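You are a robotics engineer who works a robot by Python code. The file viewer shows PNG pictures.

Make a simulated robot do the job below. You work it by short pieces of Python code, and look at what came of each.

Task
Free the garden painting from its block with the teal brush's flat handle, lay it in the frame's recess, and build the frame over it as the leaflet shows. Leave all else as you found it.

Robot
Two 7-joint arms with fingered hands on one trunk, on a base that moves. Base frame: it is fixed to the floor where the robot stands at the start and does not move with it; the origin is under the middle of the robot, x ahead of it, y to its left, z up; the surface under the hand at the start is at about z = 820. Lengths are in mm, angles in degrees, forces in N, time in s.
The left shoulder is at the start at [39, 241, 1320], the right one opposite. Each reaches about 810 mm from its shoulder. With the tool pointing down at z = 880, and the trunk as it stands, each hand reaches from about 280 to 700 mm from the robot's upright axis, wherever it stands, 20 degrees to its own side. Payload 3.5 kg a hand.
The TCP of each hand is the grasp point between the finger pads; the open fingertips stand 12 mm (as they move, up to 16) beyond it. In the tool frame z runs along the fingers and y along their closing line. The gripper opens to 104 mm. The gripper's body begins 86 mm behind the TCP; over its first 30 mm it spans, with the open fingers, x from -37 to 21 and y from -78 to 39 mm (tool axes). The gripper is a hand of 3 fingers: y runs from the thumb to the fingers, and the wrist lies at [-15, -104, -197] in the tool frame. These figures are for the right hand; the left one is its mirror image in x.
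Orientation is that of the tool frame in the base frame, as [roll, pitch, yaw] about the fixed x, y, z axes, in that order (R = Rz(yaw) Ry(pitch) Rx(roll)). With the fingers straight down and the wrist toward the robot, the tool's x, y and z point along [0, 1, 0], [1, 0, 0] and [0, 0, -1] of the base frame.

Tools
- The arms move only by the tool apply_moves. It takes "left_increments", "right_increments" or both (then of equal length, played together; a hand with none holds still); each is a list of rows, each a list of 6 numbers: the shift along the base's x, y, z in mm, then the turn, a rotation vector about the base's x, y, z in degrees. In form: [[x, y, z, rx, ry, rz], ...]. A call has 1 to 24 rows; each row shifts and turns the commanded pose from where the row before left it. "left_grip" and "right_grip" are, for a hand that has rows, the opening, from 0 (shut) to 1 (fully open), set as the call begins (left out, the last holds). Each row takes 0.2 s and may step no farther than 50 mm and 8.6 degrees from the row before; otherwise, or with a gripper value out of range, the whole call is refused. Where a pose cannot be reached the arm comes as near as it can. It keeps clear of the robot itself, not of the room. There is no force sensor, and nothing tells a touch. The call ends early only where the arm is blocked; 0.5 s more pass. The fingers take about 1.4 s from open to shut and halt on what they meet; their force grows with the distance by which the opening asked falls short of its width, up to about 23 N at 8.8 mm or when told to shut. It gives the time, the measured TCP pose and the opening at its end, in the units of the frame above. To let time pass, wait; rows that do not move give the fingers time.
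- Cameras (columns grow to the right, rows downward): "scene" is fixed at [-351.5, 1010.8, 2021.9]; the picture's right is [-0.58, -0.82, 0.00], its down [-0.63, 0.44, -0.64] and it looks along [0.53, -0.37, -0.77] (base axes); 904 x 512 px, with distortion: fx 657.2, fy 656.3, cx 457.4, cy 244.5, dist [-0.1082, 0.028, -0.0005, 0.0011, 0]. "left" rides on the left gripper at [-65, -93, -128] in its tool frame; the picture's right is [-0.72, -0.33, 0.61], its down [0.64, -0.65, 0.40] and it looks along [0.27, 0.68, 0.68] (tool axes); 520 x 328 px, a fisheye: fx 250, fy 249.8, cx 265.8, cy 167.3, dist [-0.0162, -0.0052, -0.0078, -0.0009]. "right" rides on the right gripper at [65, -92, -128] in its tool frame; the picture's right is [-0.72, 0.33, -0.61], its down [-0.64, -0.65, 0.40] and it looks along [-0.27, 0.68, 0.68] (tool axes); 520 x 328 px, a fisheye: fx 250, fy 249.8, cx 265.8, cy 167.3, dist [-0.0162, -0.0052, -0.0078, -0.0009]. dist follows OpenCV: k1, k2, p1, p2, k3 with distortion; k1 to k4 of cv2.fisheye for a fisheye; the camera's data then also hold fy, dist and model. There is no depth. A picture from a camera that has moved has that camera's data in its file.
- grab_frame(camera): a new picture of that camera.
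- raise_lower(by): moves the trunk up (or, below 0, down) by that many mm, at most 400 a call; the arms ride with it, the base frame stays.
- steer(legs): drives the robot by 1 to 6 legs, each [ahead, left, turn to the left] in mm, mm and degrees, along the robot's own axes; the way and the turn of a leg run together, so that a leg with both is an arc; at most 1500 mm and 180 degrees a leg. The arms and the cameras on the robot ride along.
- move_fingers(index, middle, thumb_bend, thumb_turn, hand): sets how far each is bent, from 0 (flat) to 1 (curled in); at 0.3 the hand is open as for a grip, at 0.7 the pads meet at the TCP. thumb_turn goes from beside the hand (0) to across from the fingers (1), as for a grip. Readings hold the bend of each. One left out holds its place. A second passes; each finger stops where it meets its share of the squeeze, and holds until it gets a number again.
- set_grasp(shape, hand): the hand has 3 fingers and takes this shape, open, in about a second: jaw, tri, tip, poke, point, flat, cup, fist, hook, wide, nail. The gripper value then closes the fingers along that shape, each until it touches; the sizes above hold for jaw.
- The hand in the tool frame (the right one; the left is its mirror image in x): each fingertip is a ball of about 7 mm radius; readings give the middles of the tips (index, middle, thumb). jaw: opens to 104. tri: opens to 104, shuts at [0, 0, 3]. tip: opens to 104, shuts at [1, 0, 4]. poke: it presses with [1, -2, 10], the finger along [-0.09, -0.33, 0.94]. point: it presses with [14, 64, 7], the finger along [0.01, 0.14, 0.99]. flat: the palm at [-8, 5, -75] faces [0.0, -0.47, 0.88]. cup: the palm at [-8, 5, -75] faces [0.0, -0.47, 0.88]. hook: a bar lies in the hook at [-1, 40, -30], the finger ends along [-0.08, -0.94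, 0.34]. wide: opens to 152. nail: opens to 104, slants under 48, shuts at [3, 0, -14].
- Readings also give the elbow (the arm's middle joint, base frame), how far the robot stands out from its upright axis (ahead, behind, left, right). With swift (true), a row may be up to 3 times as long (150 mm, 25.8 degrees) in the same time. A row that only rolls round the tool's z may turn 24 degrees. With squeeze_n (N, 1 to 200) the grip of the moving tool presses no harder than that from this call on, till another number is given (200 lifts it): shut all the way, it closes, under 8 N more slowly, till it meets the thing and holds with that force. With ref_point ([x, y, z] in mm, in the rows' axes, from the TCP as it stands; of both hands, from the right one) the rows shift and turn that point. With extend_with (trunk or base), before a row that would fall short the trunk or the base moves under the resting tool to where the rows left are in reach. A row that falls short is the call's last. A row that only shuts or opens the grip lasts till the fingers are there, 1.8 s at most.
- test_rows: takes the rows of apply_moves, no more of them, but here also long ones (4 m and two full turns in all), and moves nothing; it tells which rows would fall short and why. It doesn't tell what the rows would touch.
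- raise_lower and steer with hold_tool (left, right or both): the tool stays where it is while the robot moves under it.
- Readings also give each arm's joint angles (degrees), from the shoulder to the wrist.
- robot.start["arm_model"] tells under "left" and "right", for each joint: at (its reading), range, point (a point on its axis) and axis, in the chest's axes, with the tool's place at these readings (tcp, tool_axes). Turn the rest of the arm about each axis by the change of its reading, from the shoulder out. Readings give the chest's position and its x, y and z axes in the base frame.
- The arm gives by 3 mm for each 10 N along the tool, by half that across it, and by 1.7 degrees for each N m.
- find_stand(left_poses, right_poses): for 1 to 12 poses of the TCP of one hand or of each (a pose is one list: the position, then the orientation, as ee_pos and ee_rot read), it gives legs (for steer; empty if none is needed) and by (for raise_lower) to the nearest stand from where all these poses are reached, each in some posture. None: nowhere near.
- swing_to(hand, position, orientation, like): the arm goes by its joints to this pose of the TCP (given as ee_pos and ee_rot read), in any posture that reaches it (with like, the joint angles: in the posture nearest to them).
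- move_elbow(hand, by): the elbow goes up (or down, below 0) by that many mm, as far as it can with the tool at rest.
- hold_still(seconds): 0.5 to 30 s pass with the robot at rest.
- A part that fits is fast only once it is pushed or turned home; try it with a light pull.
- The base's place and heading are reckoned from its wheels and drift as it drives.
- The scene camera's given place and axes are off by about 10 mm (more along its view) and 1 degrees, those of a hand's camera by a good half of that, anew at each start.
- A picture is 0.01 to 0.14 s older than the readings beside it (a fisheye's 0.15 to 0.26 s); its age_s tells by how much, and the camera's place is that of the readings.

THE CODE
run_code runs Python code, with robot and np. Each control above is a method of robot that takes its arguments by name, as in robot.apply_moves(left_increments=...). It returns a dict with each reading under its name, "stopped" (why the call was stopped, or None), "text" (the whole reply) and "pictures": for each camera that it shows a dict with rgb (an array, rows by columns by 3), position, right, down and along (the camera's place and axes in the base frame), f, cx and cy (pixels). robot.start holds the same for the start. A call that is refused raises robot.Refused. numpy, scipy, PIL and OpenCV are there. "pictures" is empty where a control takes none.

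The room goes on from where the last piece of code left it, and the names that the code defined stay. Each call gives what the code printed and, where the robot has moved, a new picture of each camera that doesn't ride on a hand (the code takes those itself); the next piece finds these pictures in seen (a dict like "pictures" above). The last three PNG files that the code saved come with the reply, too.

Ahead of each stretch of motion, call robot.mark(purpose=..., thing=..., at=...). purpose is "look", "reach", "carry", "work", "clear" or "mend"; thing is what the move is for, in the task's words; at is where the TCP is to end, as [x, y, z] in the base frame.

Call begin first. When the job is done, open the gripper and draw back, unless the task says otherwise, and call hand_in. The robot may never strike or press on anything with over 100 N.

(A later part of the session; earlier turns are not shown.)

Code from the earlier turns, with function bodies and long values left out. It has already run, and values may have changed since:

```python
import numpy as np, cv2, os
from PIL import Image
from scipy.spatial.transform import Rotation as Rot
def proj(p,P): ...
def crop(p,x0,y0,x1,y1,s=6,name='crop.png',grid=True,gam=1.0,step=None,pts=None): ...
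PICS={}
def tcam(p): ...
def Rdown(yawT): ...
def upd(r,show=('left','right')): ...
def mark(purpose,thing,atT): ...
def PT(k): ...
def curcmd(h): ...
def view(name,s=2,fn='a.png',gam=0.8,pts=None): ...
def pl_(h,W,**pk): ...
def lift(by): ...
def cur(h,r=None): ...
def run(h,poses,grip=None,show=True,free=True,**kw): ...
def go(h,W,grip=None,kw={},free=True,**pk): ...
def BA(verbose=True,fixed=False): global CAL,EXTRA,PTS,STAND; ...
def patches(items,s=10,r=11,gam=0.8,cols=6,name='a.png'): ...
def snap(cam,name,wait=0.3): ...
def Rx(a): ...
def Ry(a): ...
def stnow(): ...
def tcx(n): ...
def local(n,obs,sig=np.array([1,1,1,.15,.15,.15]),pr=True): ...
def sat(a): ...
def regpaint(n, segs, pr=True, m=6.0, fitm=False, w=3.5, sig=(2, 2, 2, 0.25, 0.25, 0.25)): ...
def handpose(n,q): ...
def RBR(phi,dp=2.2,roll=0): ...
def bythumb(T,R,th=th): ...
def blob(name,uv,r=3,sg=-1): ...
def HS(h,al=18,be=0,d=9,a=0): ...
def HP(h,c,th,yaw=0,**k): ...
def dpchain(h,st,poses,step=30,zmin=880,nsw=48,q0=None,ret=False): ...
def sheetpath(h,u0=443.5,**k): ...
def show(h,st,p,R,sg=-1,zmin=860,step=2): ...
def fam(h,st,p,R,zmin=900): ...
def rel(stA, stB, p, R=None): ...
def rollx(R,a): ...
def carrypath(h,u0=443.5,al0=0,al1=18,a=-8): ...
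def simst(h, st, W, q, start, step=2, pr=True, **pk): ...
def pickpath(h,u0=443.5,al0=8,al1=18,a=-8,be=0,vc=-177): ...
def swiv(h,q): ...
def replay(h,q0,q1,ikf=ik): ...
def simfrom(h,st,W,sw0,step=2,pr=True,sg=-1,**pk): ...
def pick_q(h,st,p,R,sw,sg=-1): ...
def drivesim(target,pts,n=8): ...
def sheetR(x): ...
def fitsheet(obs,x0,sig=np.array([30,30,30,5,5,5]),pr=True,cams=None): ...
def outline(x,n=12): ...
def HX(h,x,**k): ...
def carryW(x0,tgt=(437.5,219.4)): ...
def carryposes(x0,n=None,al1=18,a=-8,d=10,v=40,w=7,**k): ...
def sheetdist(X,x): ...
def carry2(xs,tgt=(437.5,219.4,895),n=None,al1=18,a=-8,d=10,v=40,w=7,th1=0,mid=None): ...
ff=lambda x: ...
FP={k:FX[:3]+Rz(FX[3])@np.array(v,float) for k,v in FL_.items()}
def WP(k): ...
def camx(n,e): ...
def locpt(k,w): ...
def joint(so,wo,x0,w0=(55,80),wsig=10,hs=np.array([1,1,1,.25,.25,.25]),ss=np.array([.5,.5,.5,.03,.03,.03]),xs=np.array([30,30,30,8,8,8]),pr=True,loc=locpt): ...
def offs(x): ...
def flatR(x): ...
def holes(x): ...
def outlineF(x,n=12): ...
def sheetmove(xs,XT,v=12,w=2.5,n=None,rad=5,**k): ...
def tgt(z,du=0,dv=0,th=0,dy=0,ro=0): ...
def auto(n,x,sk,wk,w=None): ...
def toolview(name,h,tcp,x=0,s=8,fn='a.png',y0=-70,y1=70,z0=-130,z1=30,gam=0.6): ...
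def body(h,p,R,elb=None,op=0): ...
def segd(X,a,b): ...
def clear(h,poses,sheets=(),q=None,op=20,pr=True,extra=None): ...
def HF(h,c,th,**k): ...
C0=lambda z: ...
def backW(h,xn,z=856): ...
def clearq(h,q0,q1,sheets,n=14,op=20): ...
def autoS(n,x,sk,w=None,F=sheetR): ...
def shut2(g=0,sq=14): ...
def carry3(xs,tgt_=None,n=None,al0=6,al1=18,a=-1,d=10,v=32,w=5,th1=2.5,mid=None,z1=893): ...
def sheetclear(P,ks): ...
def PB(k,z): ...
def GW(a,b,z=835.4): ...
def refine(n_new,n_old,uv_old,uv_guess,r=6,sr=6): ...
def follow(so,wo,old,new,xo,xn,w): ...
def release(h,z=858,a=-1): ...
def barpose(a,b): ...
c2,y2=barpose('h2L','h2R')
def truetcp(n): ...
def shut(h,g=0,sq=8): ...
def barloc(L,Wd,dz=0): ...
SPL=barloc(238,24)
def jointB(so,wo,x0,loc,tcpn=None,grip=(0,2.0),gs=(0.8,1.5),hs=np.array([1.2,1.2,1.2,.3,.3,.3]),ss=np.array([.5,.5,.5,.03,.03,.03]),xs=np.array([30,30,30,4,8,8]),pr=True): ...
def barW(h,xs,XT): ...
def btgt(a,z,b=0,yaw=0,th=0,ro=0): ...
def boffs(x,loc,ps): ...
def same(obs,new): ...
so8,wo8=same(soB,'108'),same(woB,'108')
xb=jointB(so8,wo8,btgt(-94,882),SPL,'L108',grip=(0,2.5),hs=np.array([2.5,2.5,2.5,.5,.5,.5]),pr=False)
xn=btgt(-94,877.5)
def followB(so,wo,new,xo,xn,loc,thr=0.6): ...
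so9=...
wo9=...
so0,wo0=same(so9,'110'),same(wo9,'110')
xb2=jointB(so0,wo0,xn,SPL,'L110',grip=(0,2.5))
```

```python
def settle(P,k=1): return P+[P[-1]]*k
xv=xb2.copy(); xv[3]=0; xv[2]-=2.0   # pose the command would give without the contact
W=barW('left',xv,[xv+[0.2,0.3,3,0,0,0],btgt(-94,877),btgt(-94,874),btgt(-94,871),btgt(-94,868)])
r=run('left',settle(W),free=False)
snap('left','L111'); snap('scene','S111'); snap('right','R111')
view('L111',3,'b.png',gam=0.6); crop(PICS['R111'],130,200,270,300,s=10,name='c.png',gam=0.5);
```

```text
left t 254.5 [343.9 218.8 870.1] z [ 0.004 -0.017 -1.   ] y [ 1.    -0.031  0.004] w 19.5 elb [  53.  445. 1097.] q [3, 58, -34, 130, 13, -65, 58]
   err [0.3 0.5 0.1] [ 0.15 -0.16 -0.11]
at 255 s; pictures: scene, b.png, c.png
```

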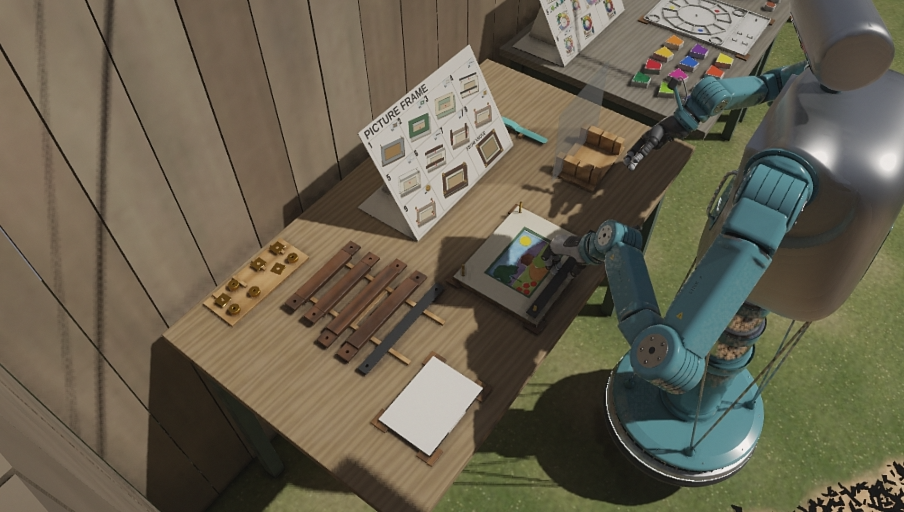

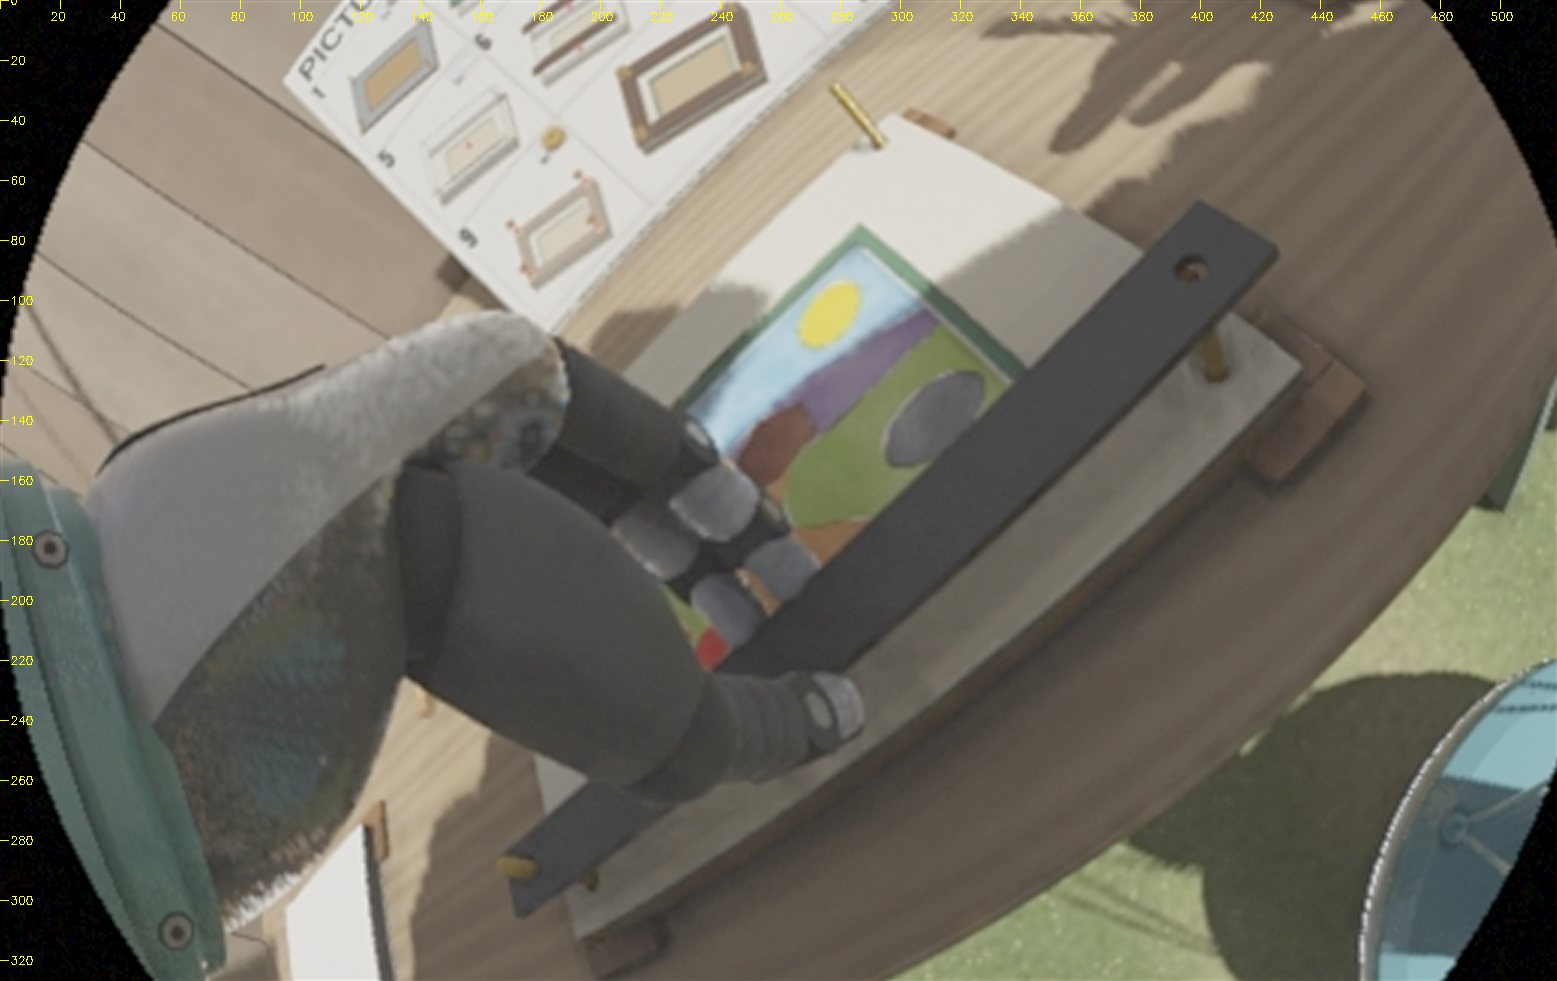

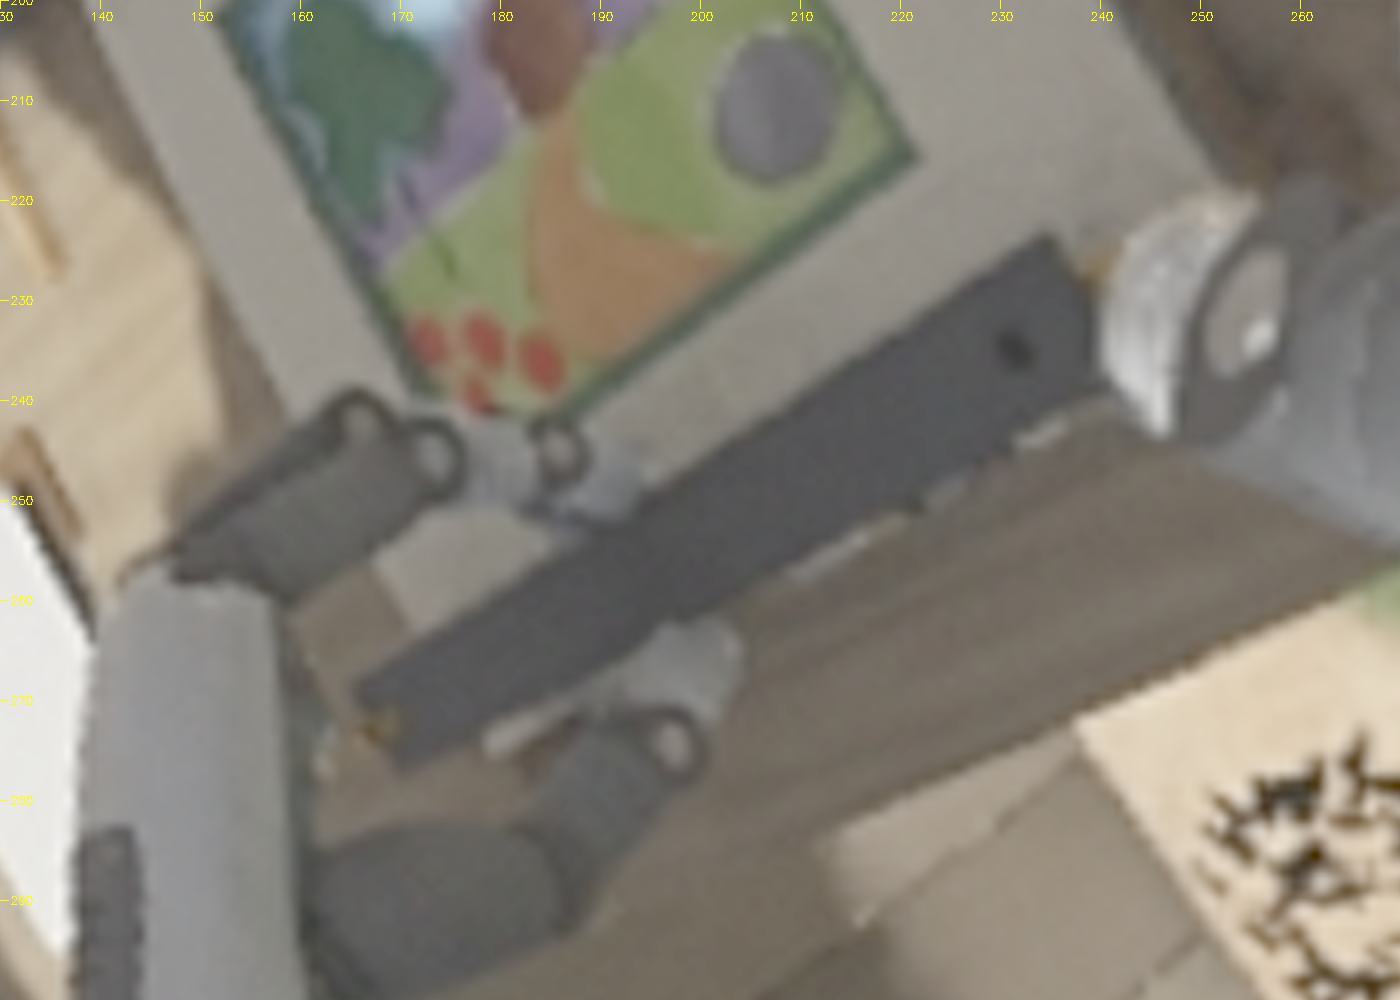

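```python
ims=[crop(PICS[n],370,60,440,140,s=13,name='tmp.jpg',gam=0.5,step=5) for n in('L110','L111')]
Image.fromarray(np.hstack(ims)).save('a.png')
so1=[('L111','hR',(396.9,89.7)),('L111','hL',(177,289.7),.8),('L111','LN',(172.3,305.7),.6),('L111','RF',(399.7,66.3),.6),('L111','RN',(426,83.8),.6),('R111','hR',(231.3,235),.6),('R111','RF',(234.5,223),.6),('R111','LF',(165,269),.6),('R111','LN',(170.2,277.3),.6)]
wo1=[('R111',*o[1:]) for o in wo8 if o[0][0]=='R']+[('L111','pFRt',(278.6,29.5)),('L111',PB('pFRb',837.4),(293.2,47.8),.6),('L111',PB('pNRb',837.4),(404.8,123.6),.6),('L111','pNLt',(168,288.7),.6),('L111','cwTR',(286.5,74.3)),('L111','cBR',(434,123)),('L111','cBL',(193,313))]
patches([(o[0],o[1] if isinstance(o[1],str) else 'w',o[2]) for o in so1+wo1[-7:]],s=14,r=10,name='b.png',cols=7,gam=0.5)
xb3=jointB(so1,wo1,btgt(-94,868,ro=-3),SPL,'L111',grip=(0,2.0)); boffs(xb3,SPL,('pNLt','pNRt'))
print(proj(tcx('L111'),np.array([FP['pNRt'],FP['pNRt']+[0,0,1]])))
```

```text
x [342.88 218.41 869.72   1.27  -0.69  -3.41] sd [0.37 0.41 0.46 1.81 0.22 0.24]
{'L111': [0.03, -0.95, -2.4, 0.04, -0.05, -0.03], 'R111': [0.37, 0.37, 0.23, -0.02, 0.01, 0.16]}
[('R111', 'cwBR', [0.6, -0.0])]
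in tool [0.9 0.1 2.3] true tcp [342.7 217.6 872. ] cmd [343.6 218.3 870. ]
hL [ 0.7 -1.3 -9.3]  hR [-2.  -0.9  4.9]  
[[395.73636238  94.39886449]
 [395.38953661  93.41708541]]
at 255 s; pictures: a.png, b.png
```

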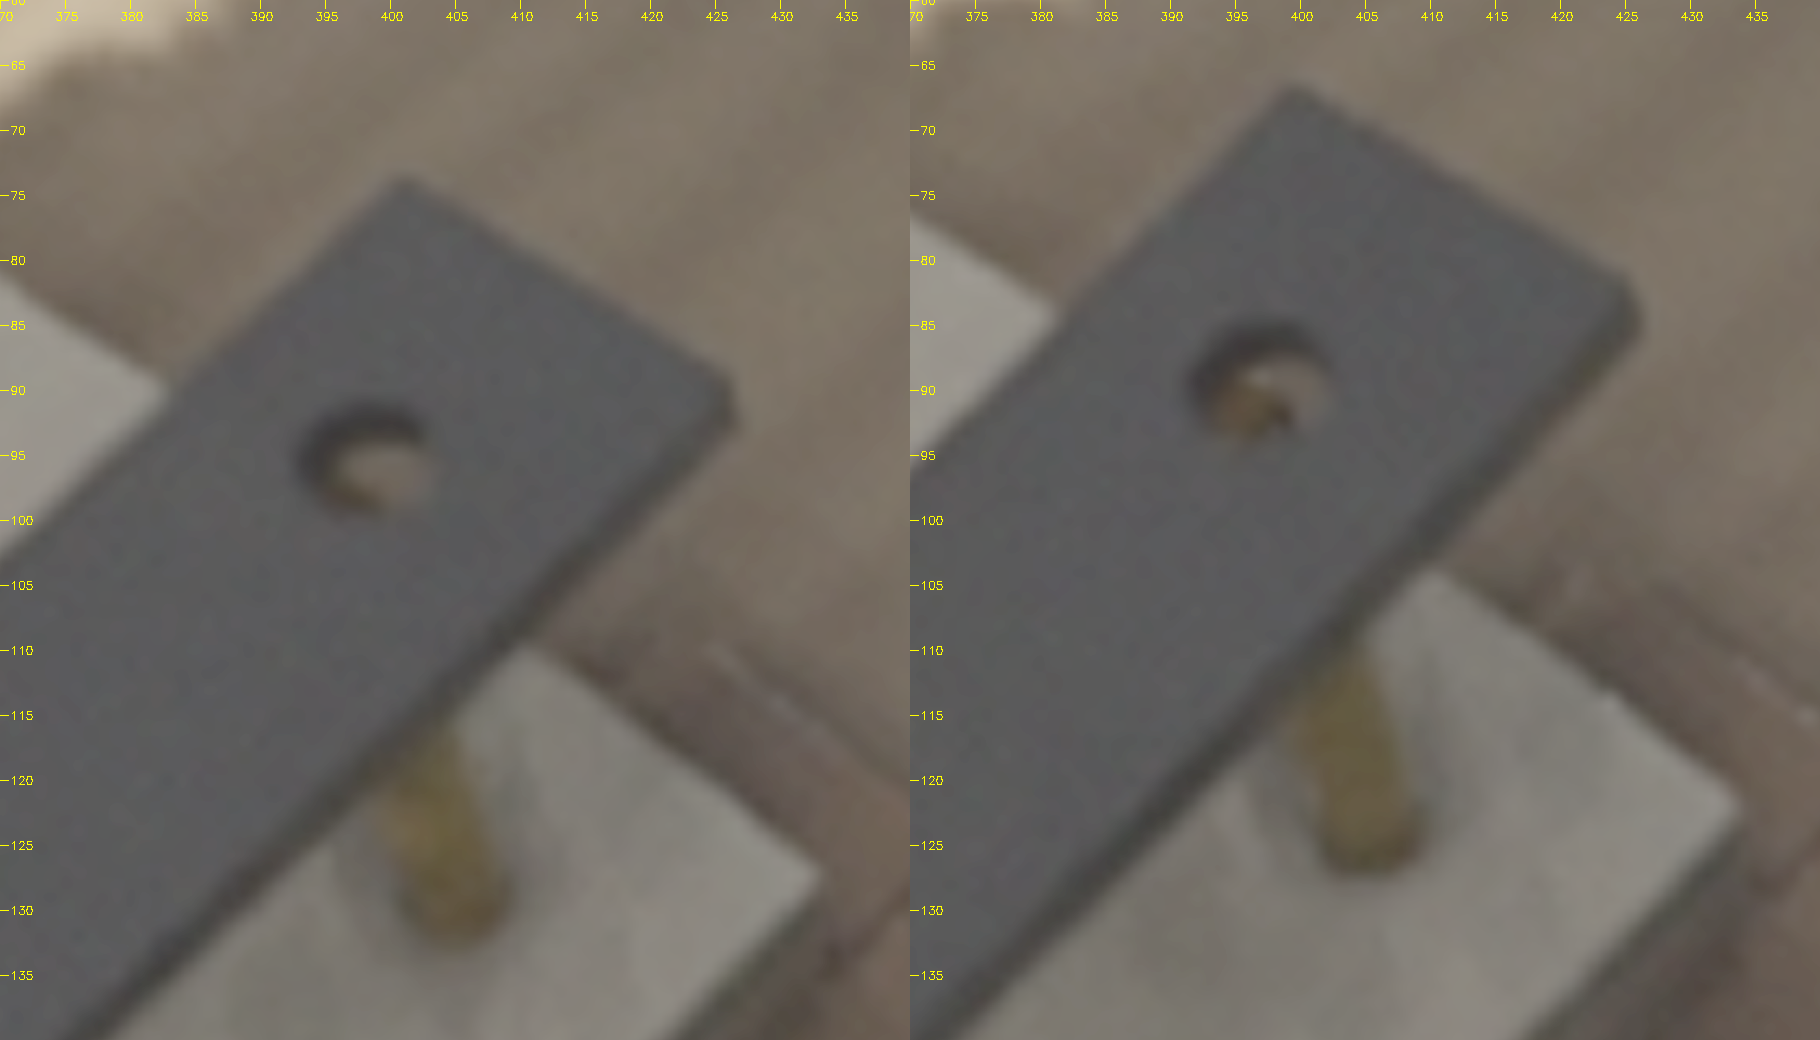

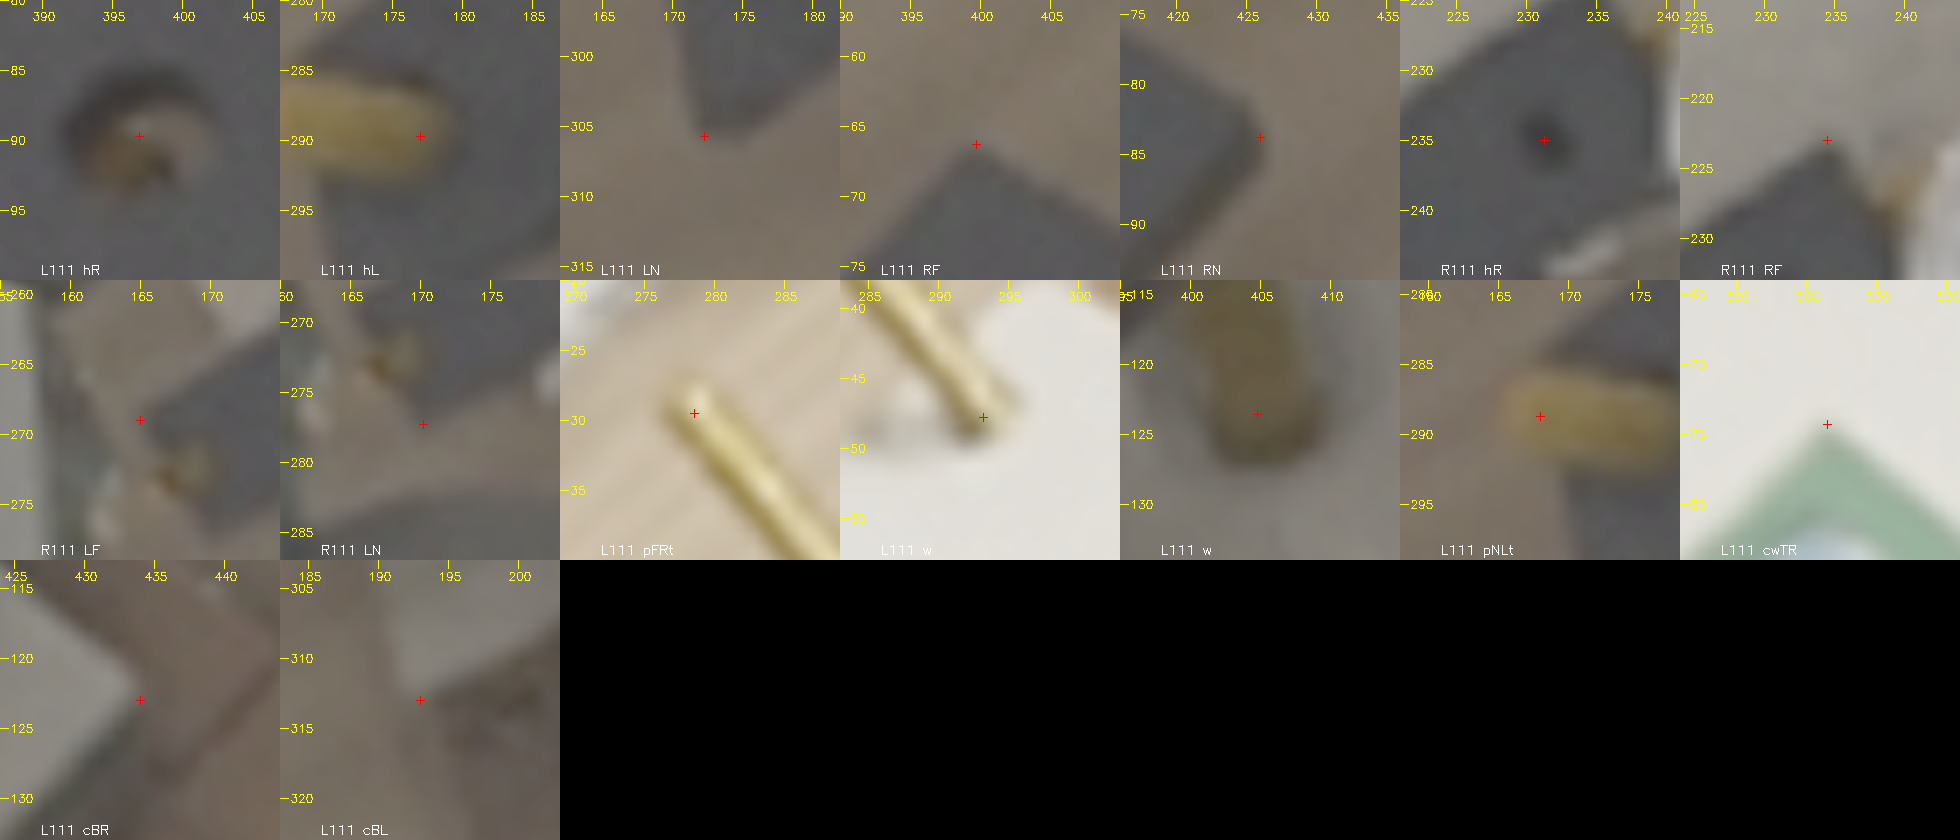

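```python
xv=xb3.copy(); xv[3]=0; xv[4]+=0.08; xv[0]+=0.15
z0=xv[2]
W=barW('left',xv,[xv+[0.1,0.2,2,0,0.1,0],btgt(-94,z0+2,ro=-3.4),btgt(-94,z0+2,ro=-3.4),btgt(-94,z0-0.5,ro=-3.0),btgt(-94,z0-2.5,ro=-2.5),btgt(-94,z0-4,ro=-2)])
r=run('left',settle(W),free=False)
snap('left','L112'); snap('right','R112')
view('L112',3,'b.png',gam=0.6); crop(PICS['R112'],130,200,270,300,s=10,name='c.png',gam=0.5);
```

```text
left t 256.1 [344.5 218.9 865.6] z [ 0.003  0.007 -1.   ] y [ 1.    -0.023  0.003] w 19.5 elb [  54.  441. 1094.] q [5, 57, -36, 130, 11, -66, 58]
   err [ 0.4 -0.5 -0.4] [ 0.09 -0.09 -0.12]
at 256 s; pictures: scene, b.png, c.png
```

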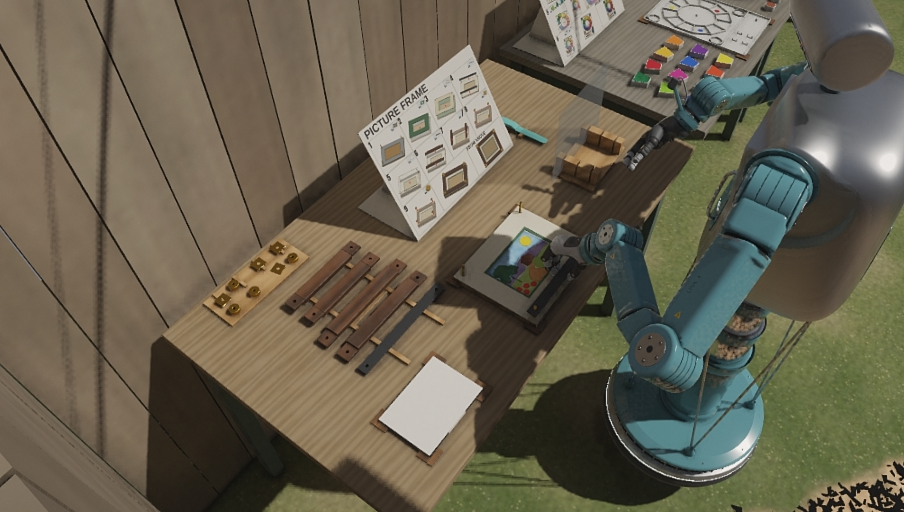

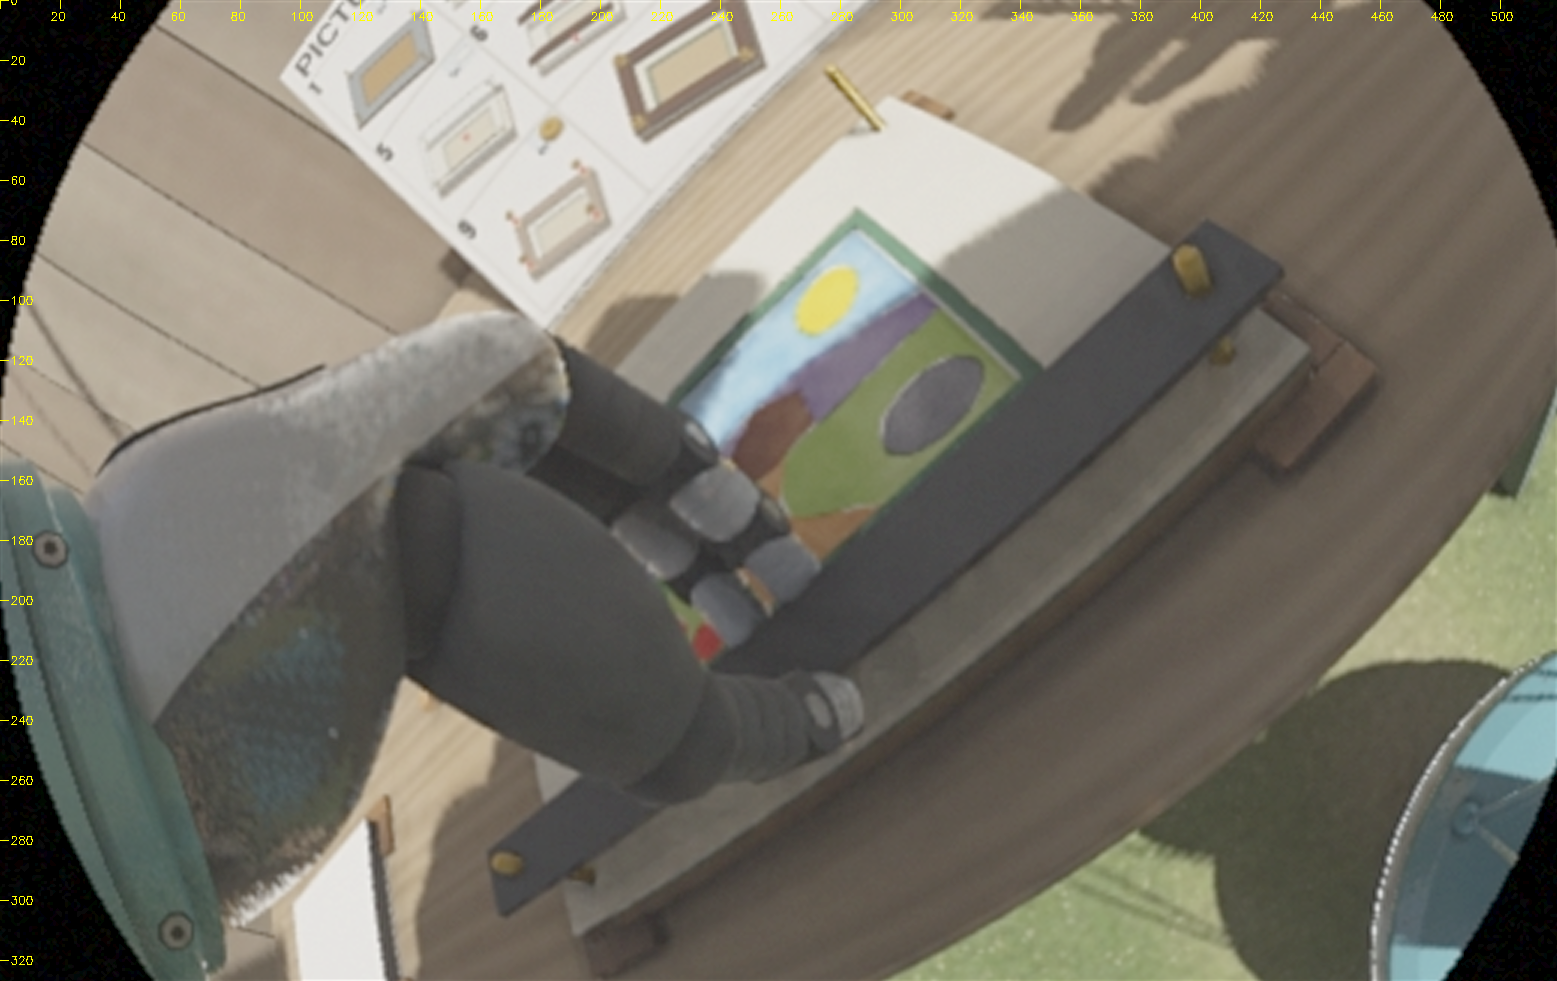

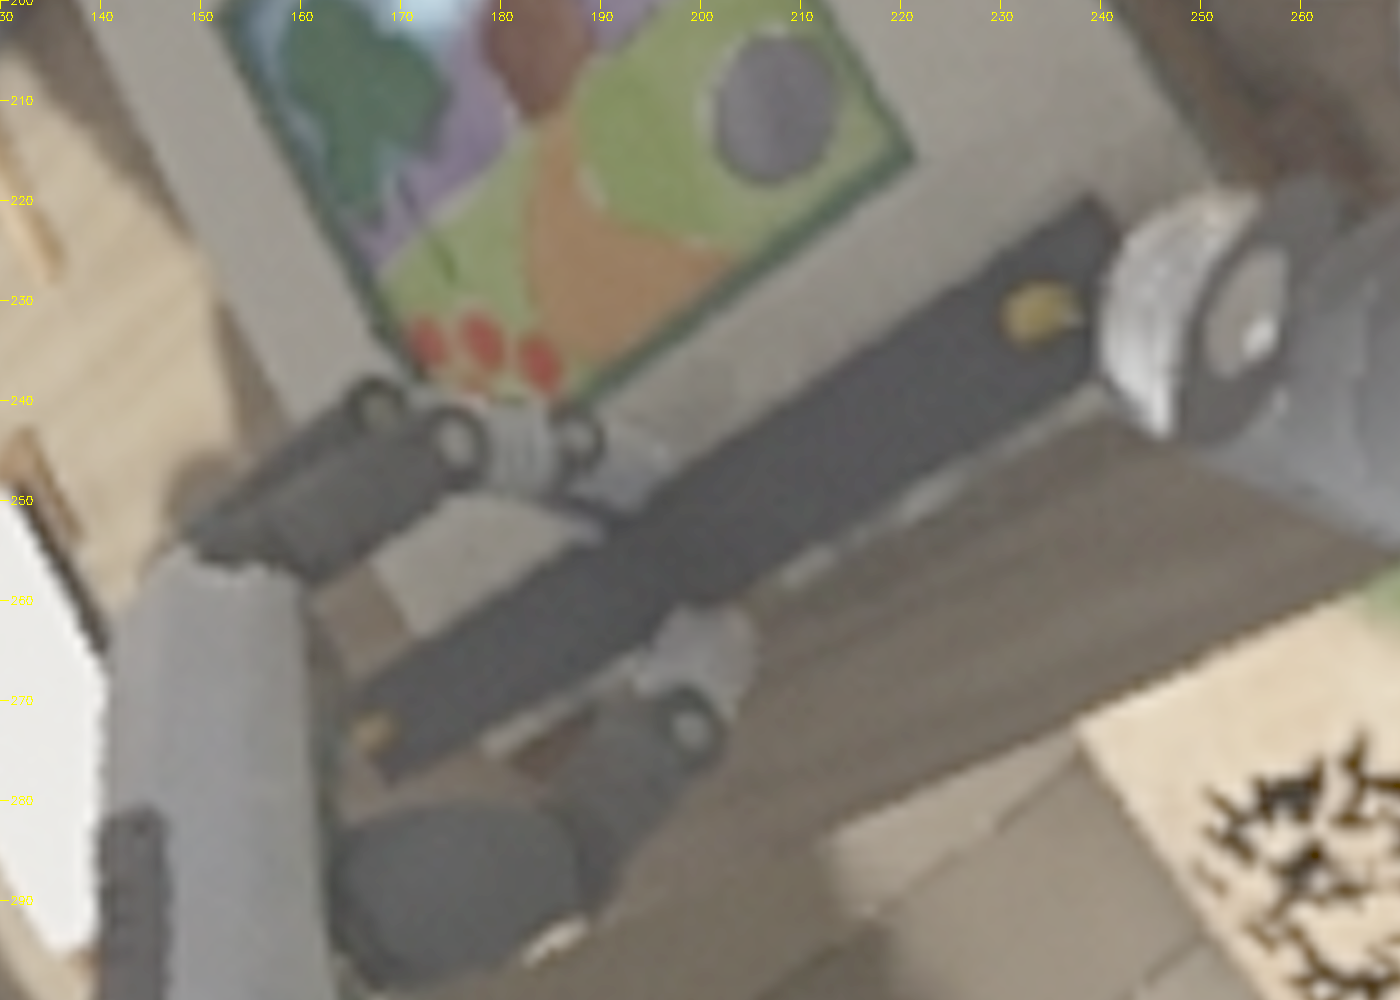

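```python
p,R=curcmd('left'); R2=Rx(-1.0)@R
r=go('left',[(np.array([p[0],p[1],851.0]),R2)],v=7,free=False)
mark('clear','first black spacer',[400,330,930])
r=robot.apply_moves(left_increments=[[0]*6],left_grip=0.30); upd(r,('left',))
p,R=curcmd('left')
r=go('left',[(p+[0,0,30],R),(np.array([375,270,925]),Rdown(0)),(np.array([470,430,925]),Rdown(y2))],v=40,rad=30)
snap('scene','S113'); snap('right','R113'); snap('left','L113')
view('R113',3,'c.png',gam=0.6); view('L113',3,'b.png',gam=0.6);
```

```text
left t 257.3 [344.6 219.  851.3] z [-0.001 -0.005 -1.   ] y [ 1.    -0.024 -0.   ] w 19.9 elb [  51.  441. 1091.] q [4, 56, -37, 127, 10, -63, 58]
   err [ 0.5 -0.4  0.3] [ 0.43  0.09 -0.17]
left t 258.7 [344.5 218.6 851.6] z [-0.    -0.005 -1.   ] y [ 1.    -0.024 -0.   ] w 29.7 elb [  51.  441. 1091.] q [4, 56, -37, 128, 10, -63, 58]
left t 260.9 [470.5 429.1 924.7] z [ 0.001  0.    -1.   ] y [1.    0.008 0.001] w 29.8 elb [  90.  478. 1171.] q [22, 70, -28, 93, 59, -47, 18]
   err [ 0.8 -1.4 -0.4] [ 0.   -0.1   0.02]
at 261 s; pictures: scene, c.png, b.png
```

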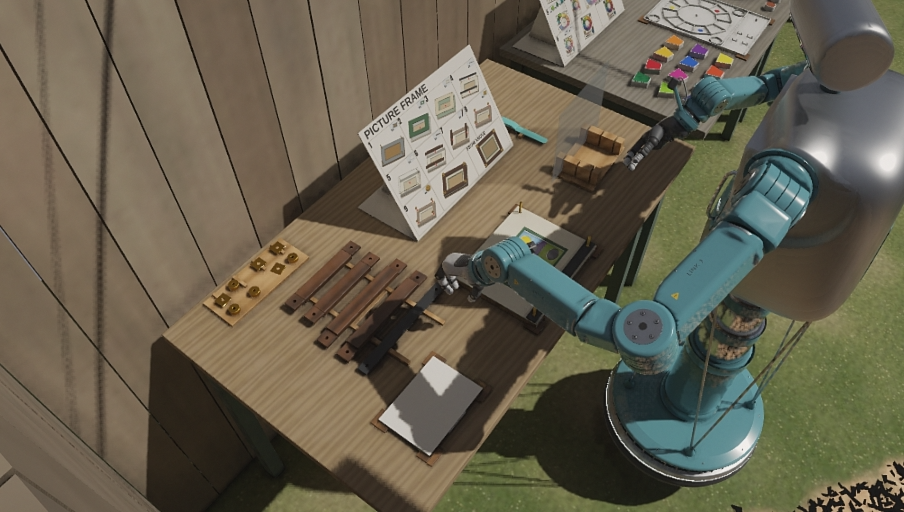

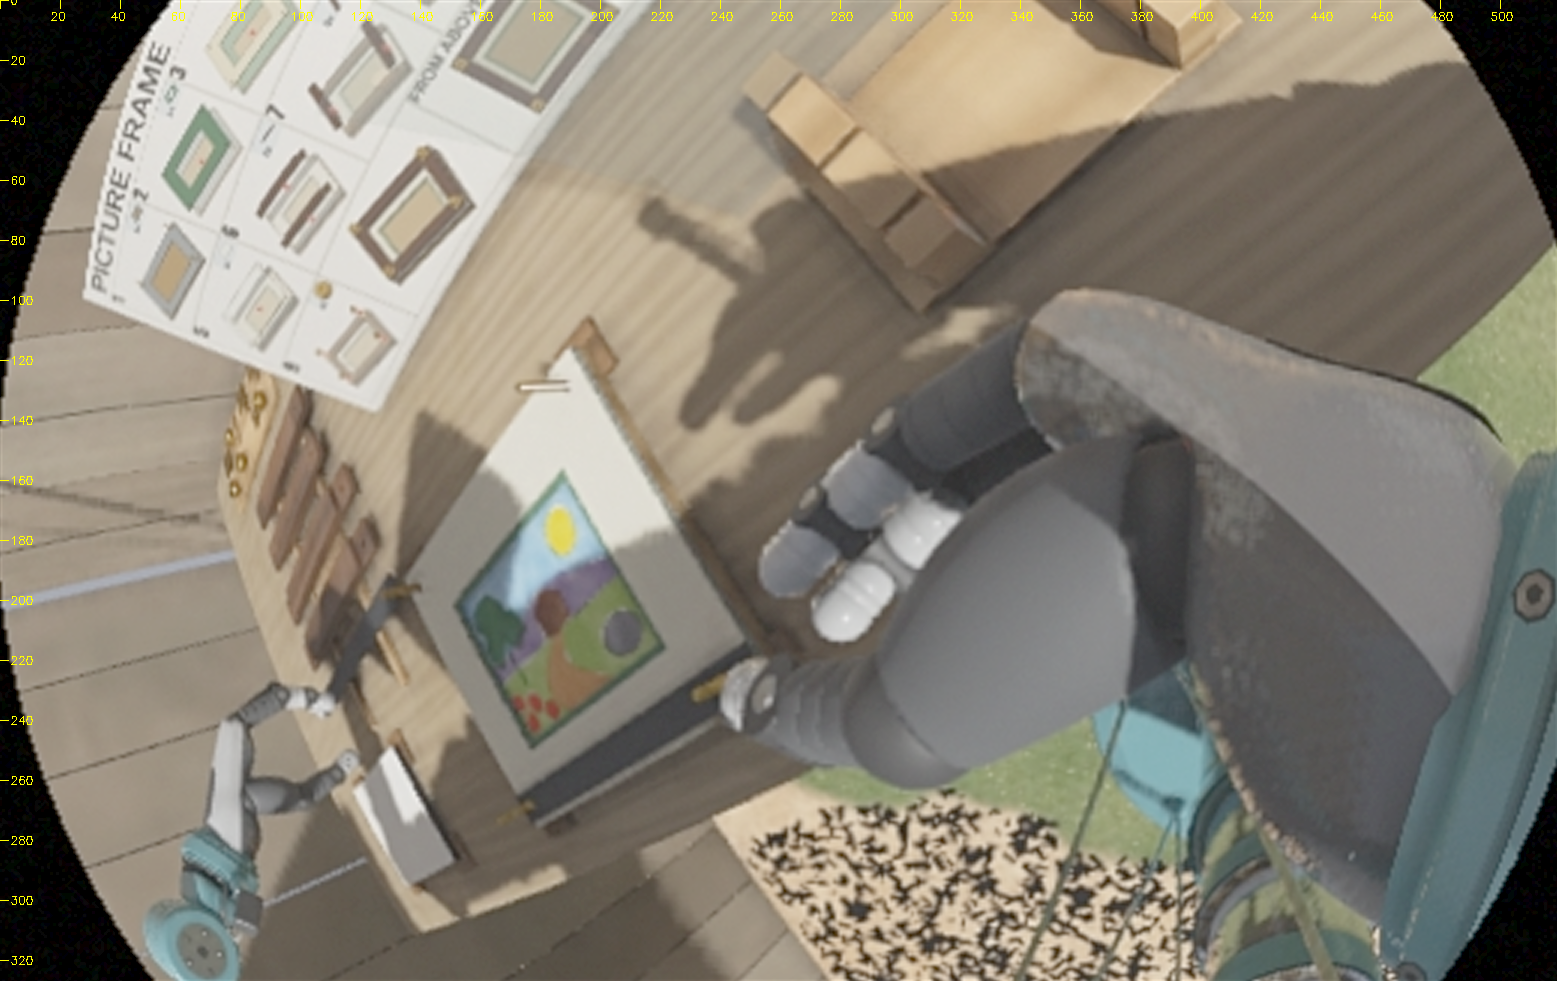

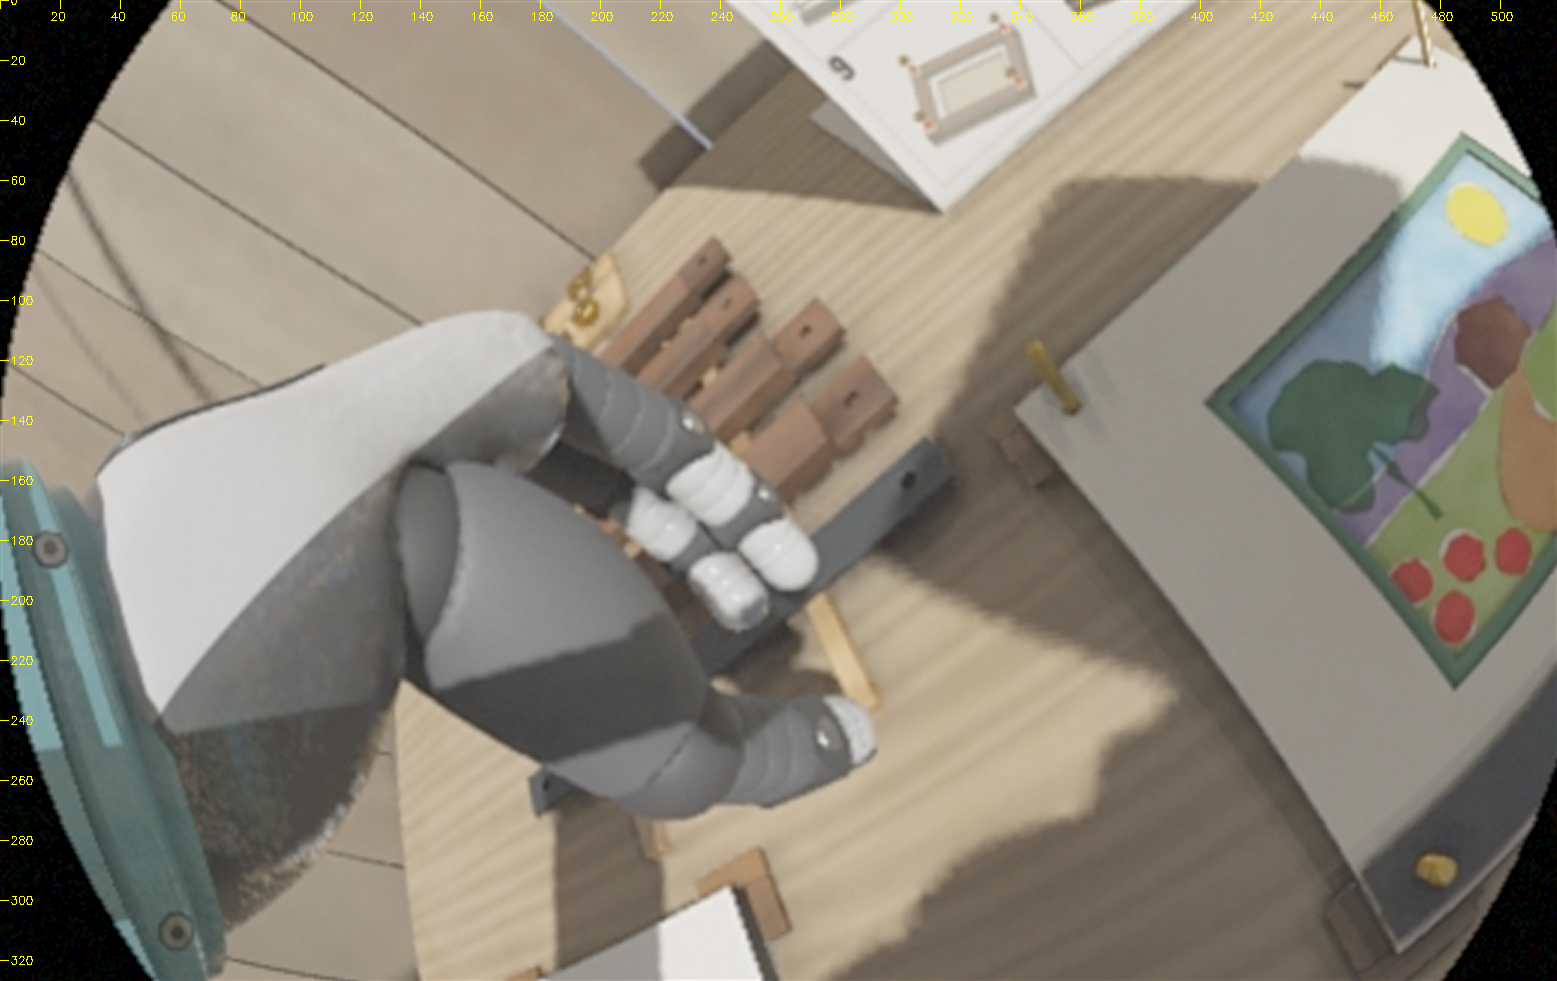

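```python
mark('reach','second black spacer',[c2[0],c2[1],834.5])
r=lift(-30); print(stnow())
P=pl_('left',[(np.array([c2[0]-8,c2[1]-8,885]),Rdown(y2)),(np.array([c2[0],c2[1],858]),Rdown(y2))],v=36,rad=20,vend=14)
S=clear('left',P+[(np.array([c2[0],c2[1],834]),Rdown(y2))])
```

```text
left t 262.0 [470.1 429.7 895.3] z [ 0.003  0.002 -1.   ] y [1.    0.008 0.003] w 29.8 elb [  89.  474. 1128.] q [17, 68, -20, 95, 58, -48, 17]
right t 262.0 [339.1 -55.7 967.1] z [ 0.128  0.965 -0.227] y [ 0.486 -0.26  -0.834] w 18.1 elb [  74. -396.  966.] q [9, 25, -32, 136, 34, -75, 129]
chest [  15.4  -40.8 1244.9] pitch 5.63 [-339.0, 415.0]
(np.float64(15.366413536769812), np.float64(-40.817668729105385), np.float64(-0.4588965099597877), np.float64(1244.9), np.float64(5.6319392958520895), 0.0)
[482. 442. 894.] q [ 21  66 -21  90  60 -49  12] e 0.0 {'post': (92, 0), 'tab': (60, 2)}
[505. 466. 891.] q [ 28  62 -23  79  63 -50   2] e 0.0 {'post': (112, 0), 'tab': (57, 2)}
[527. 490. 888.] q [ 36  58 -25  67  66 -51  -8] e 0.1 {'post': (136, 0), 'tab': (54, 2)}
[543. 507. 885.] q [ 43  54 -26  56  67 -52 -16] e 0.1 {'post': (155, 0), 'tab': (51, 2)}
[552. 516. 876.] q [ 47  51 -26  48  68 -51 -22] e 0.1 {'post': (164, 2), 'tab': (42, 2)}
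[556. 519. 864.] q [ 49  48 -26  42  68 -50 -27] e 0.1 {'post': (162, 12), 'tab': (30, 2)}
[557. 521. 858.] q [ 50  47 -26  39  69 -49 -29] e 0.0 {'post': (158, 12), 'tab': (24, 2)}
[557. 521. 834.] q [ 52  44 -26  30  70 -46 -36] e 0.0 {'post': (143, 12), 'tab': (0, 2)}
at 262 s; pictures: scene
```

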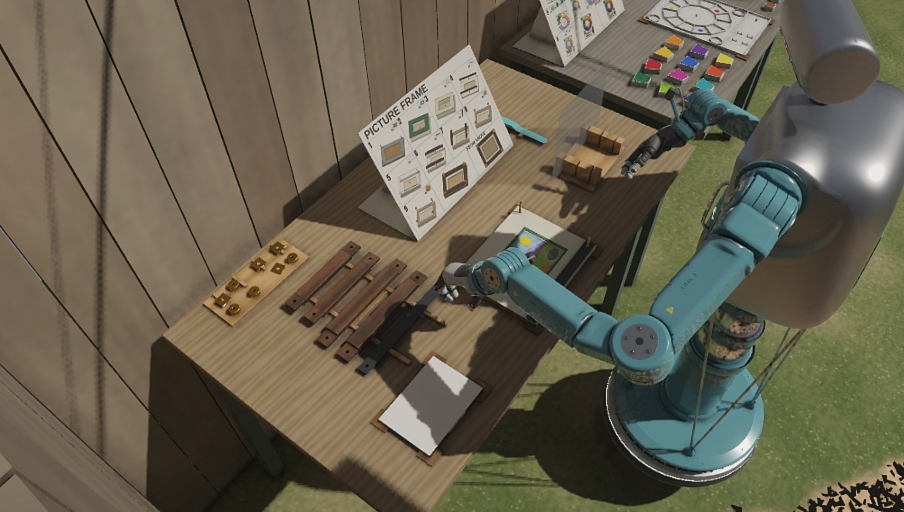

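```python
P=pl_('left',[(np.array([c2[0]-8,c2[1]-8,882]),Rdown(y2)),(np.array([c2[0],c2[1],853]),Rdown(y2))],v=36,rad=20,vend=14)
r=run('left',settle(P),grip=0.285)
snap('left','L114')
c=tcam('L114'); ks=['h2R','h3R','h4R','h2L','h5R']
o=[(k,blob('L114',proj(c,PT(k))[0],r=5 if k in('h2R','h3R') else 4)) for k in ks]+[(tuple(FP['pFLt']+[0,0,0.6]),tuple(proj(c,FP['pFLt'])[0])),(PB('pFLb',837.4),tuple(proj(c,np.array(PB('pFLb',837.4)))[0])),(tuple(FP['cTL']),tuple(proj(c,FP['cTL'])[0]))]
patches([('L114',k if isinstance(k,str) else 'w',uv) for k,uv in o],s=14,r=10,name='a.png',cols=4,gam=0.5)
c=local('L114',o[:5],np.array([1.,1.,1.,.25,.25,.25]))
p,R=truetcp('L114'); print(p.round(1),cur('left')[0].round(1),curcmd('left')[0].round(1),np.degrees(Rot.from_matrix(R@curcmd('left')[1].T).as_rotvec()).round(2))
view('L114',3,'b.png',gam=0.7);
```

```text
left t 263.9 [557.6 520.5 853.1] z [-0.004  0.001 -1.   ] y [ 1.     0.007 -0.004] w 29.0 elb [ 209.  409. 1107.] q [51, 46, -26, 37, 68, -49, -30]
   err [ 0.2 -0.9  0.2] [ 0.11  0.27 -0.02]
L114 extra [-0.13 -0.79 -2.61  0.28 -0.02  0.11] res 0.56
[555.7 519.7 855. ] [557.6 520.5 853.1] [557.5 520.7 853.1] [0.03 0.25 0.23]
at 264 s; pictures: scene, a.png, b.png
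```

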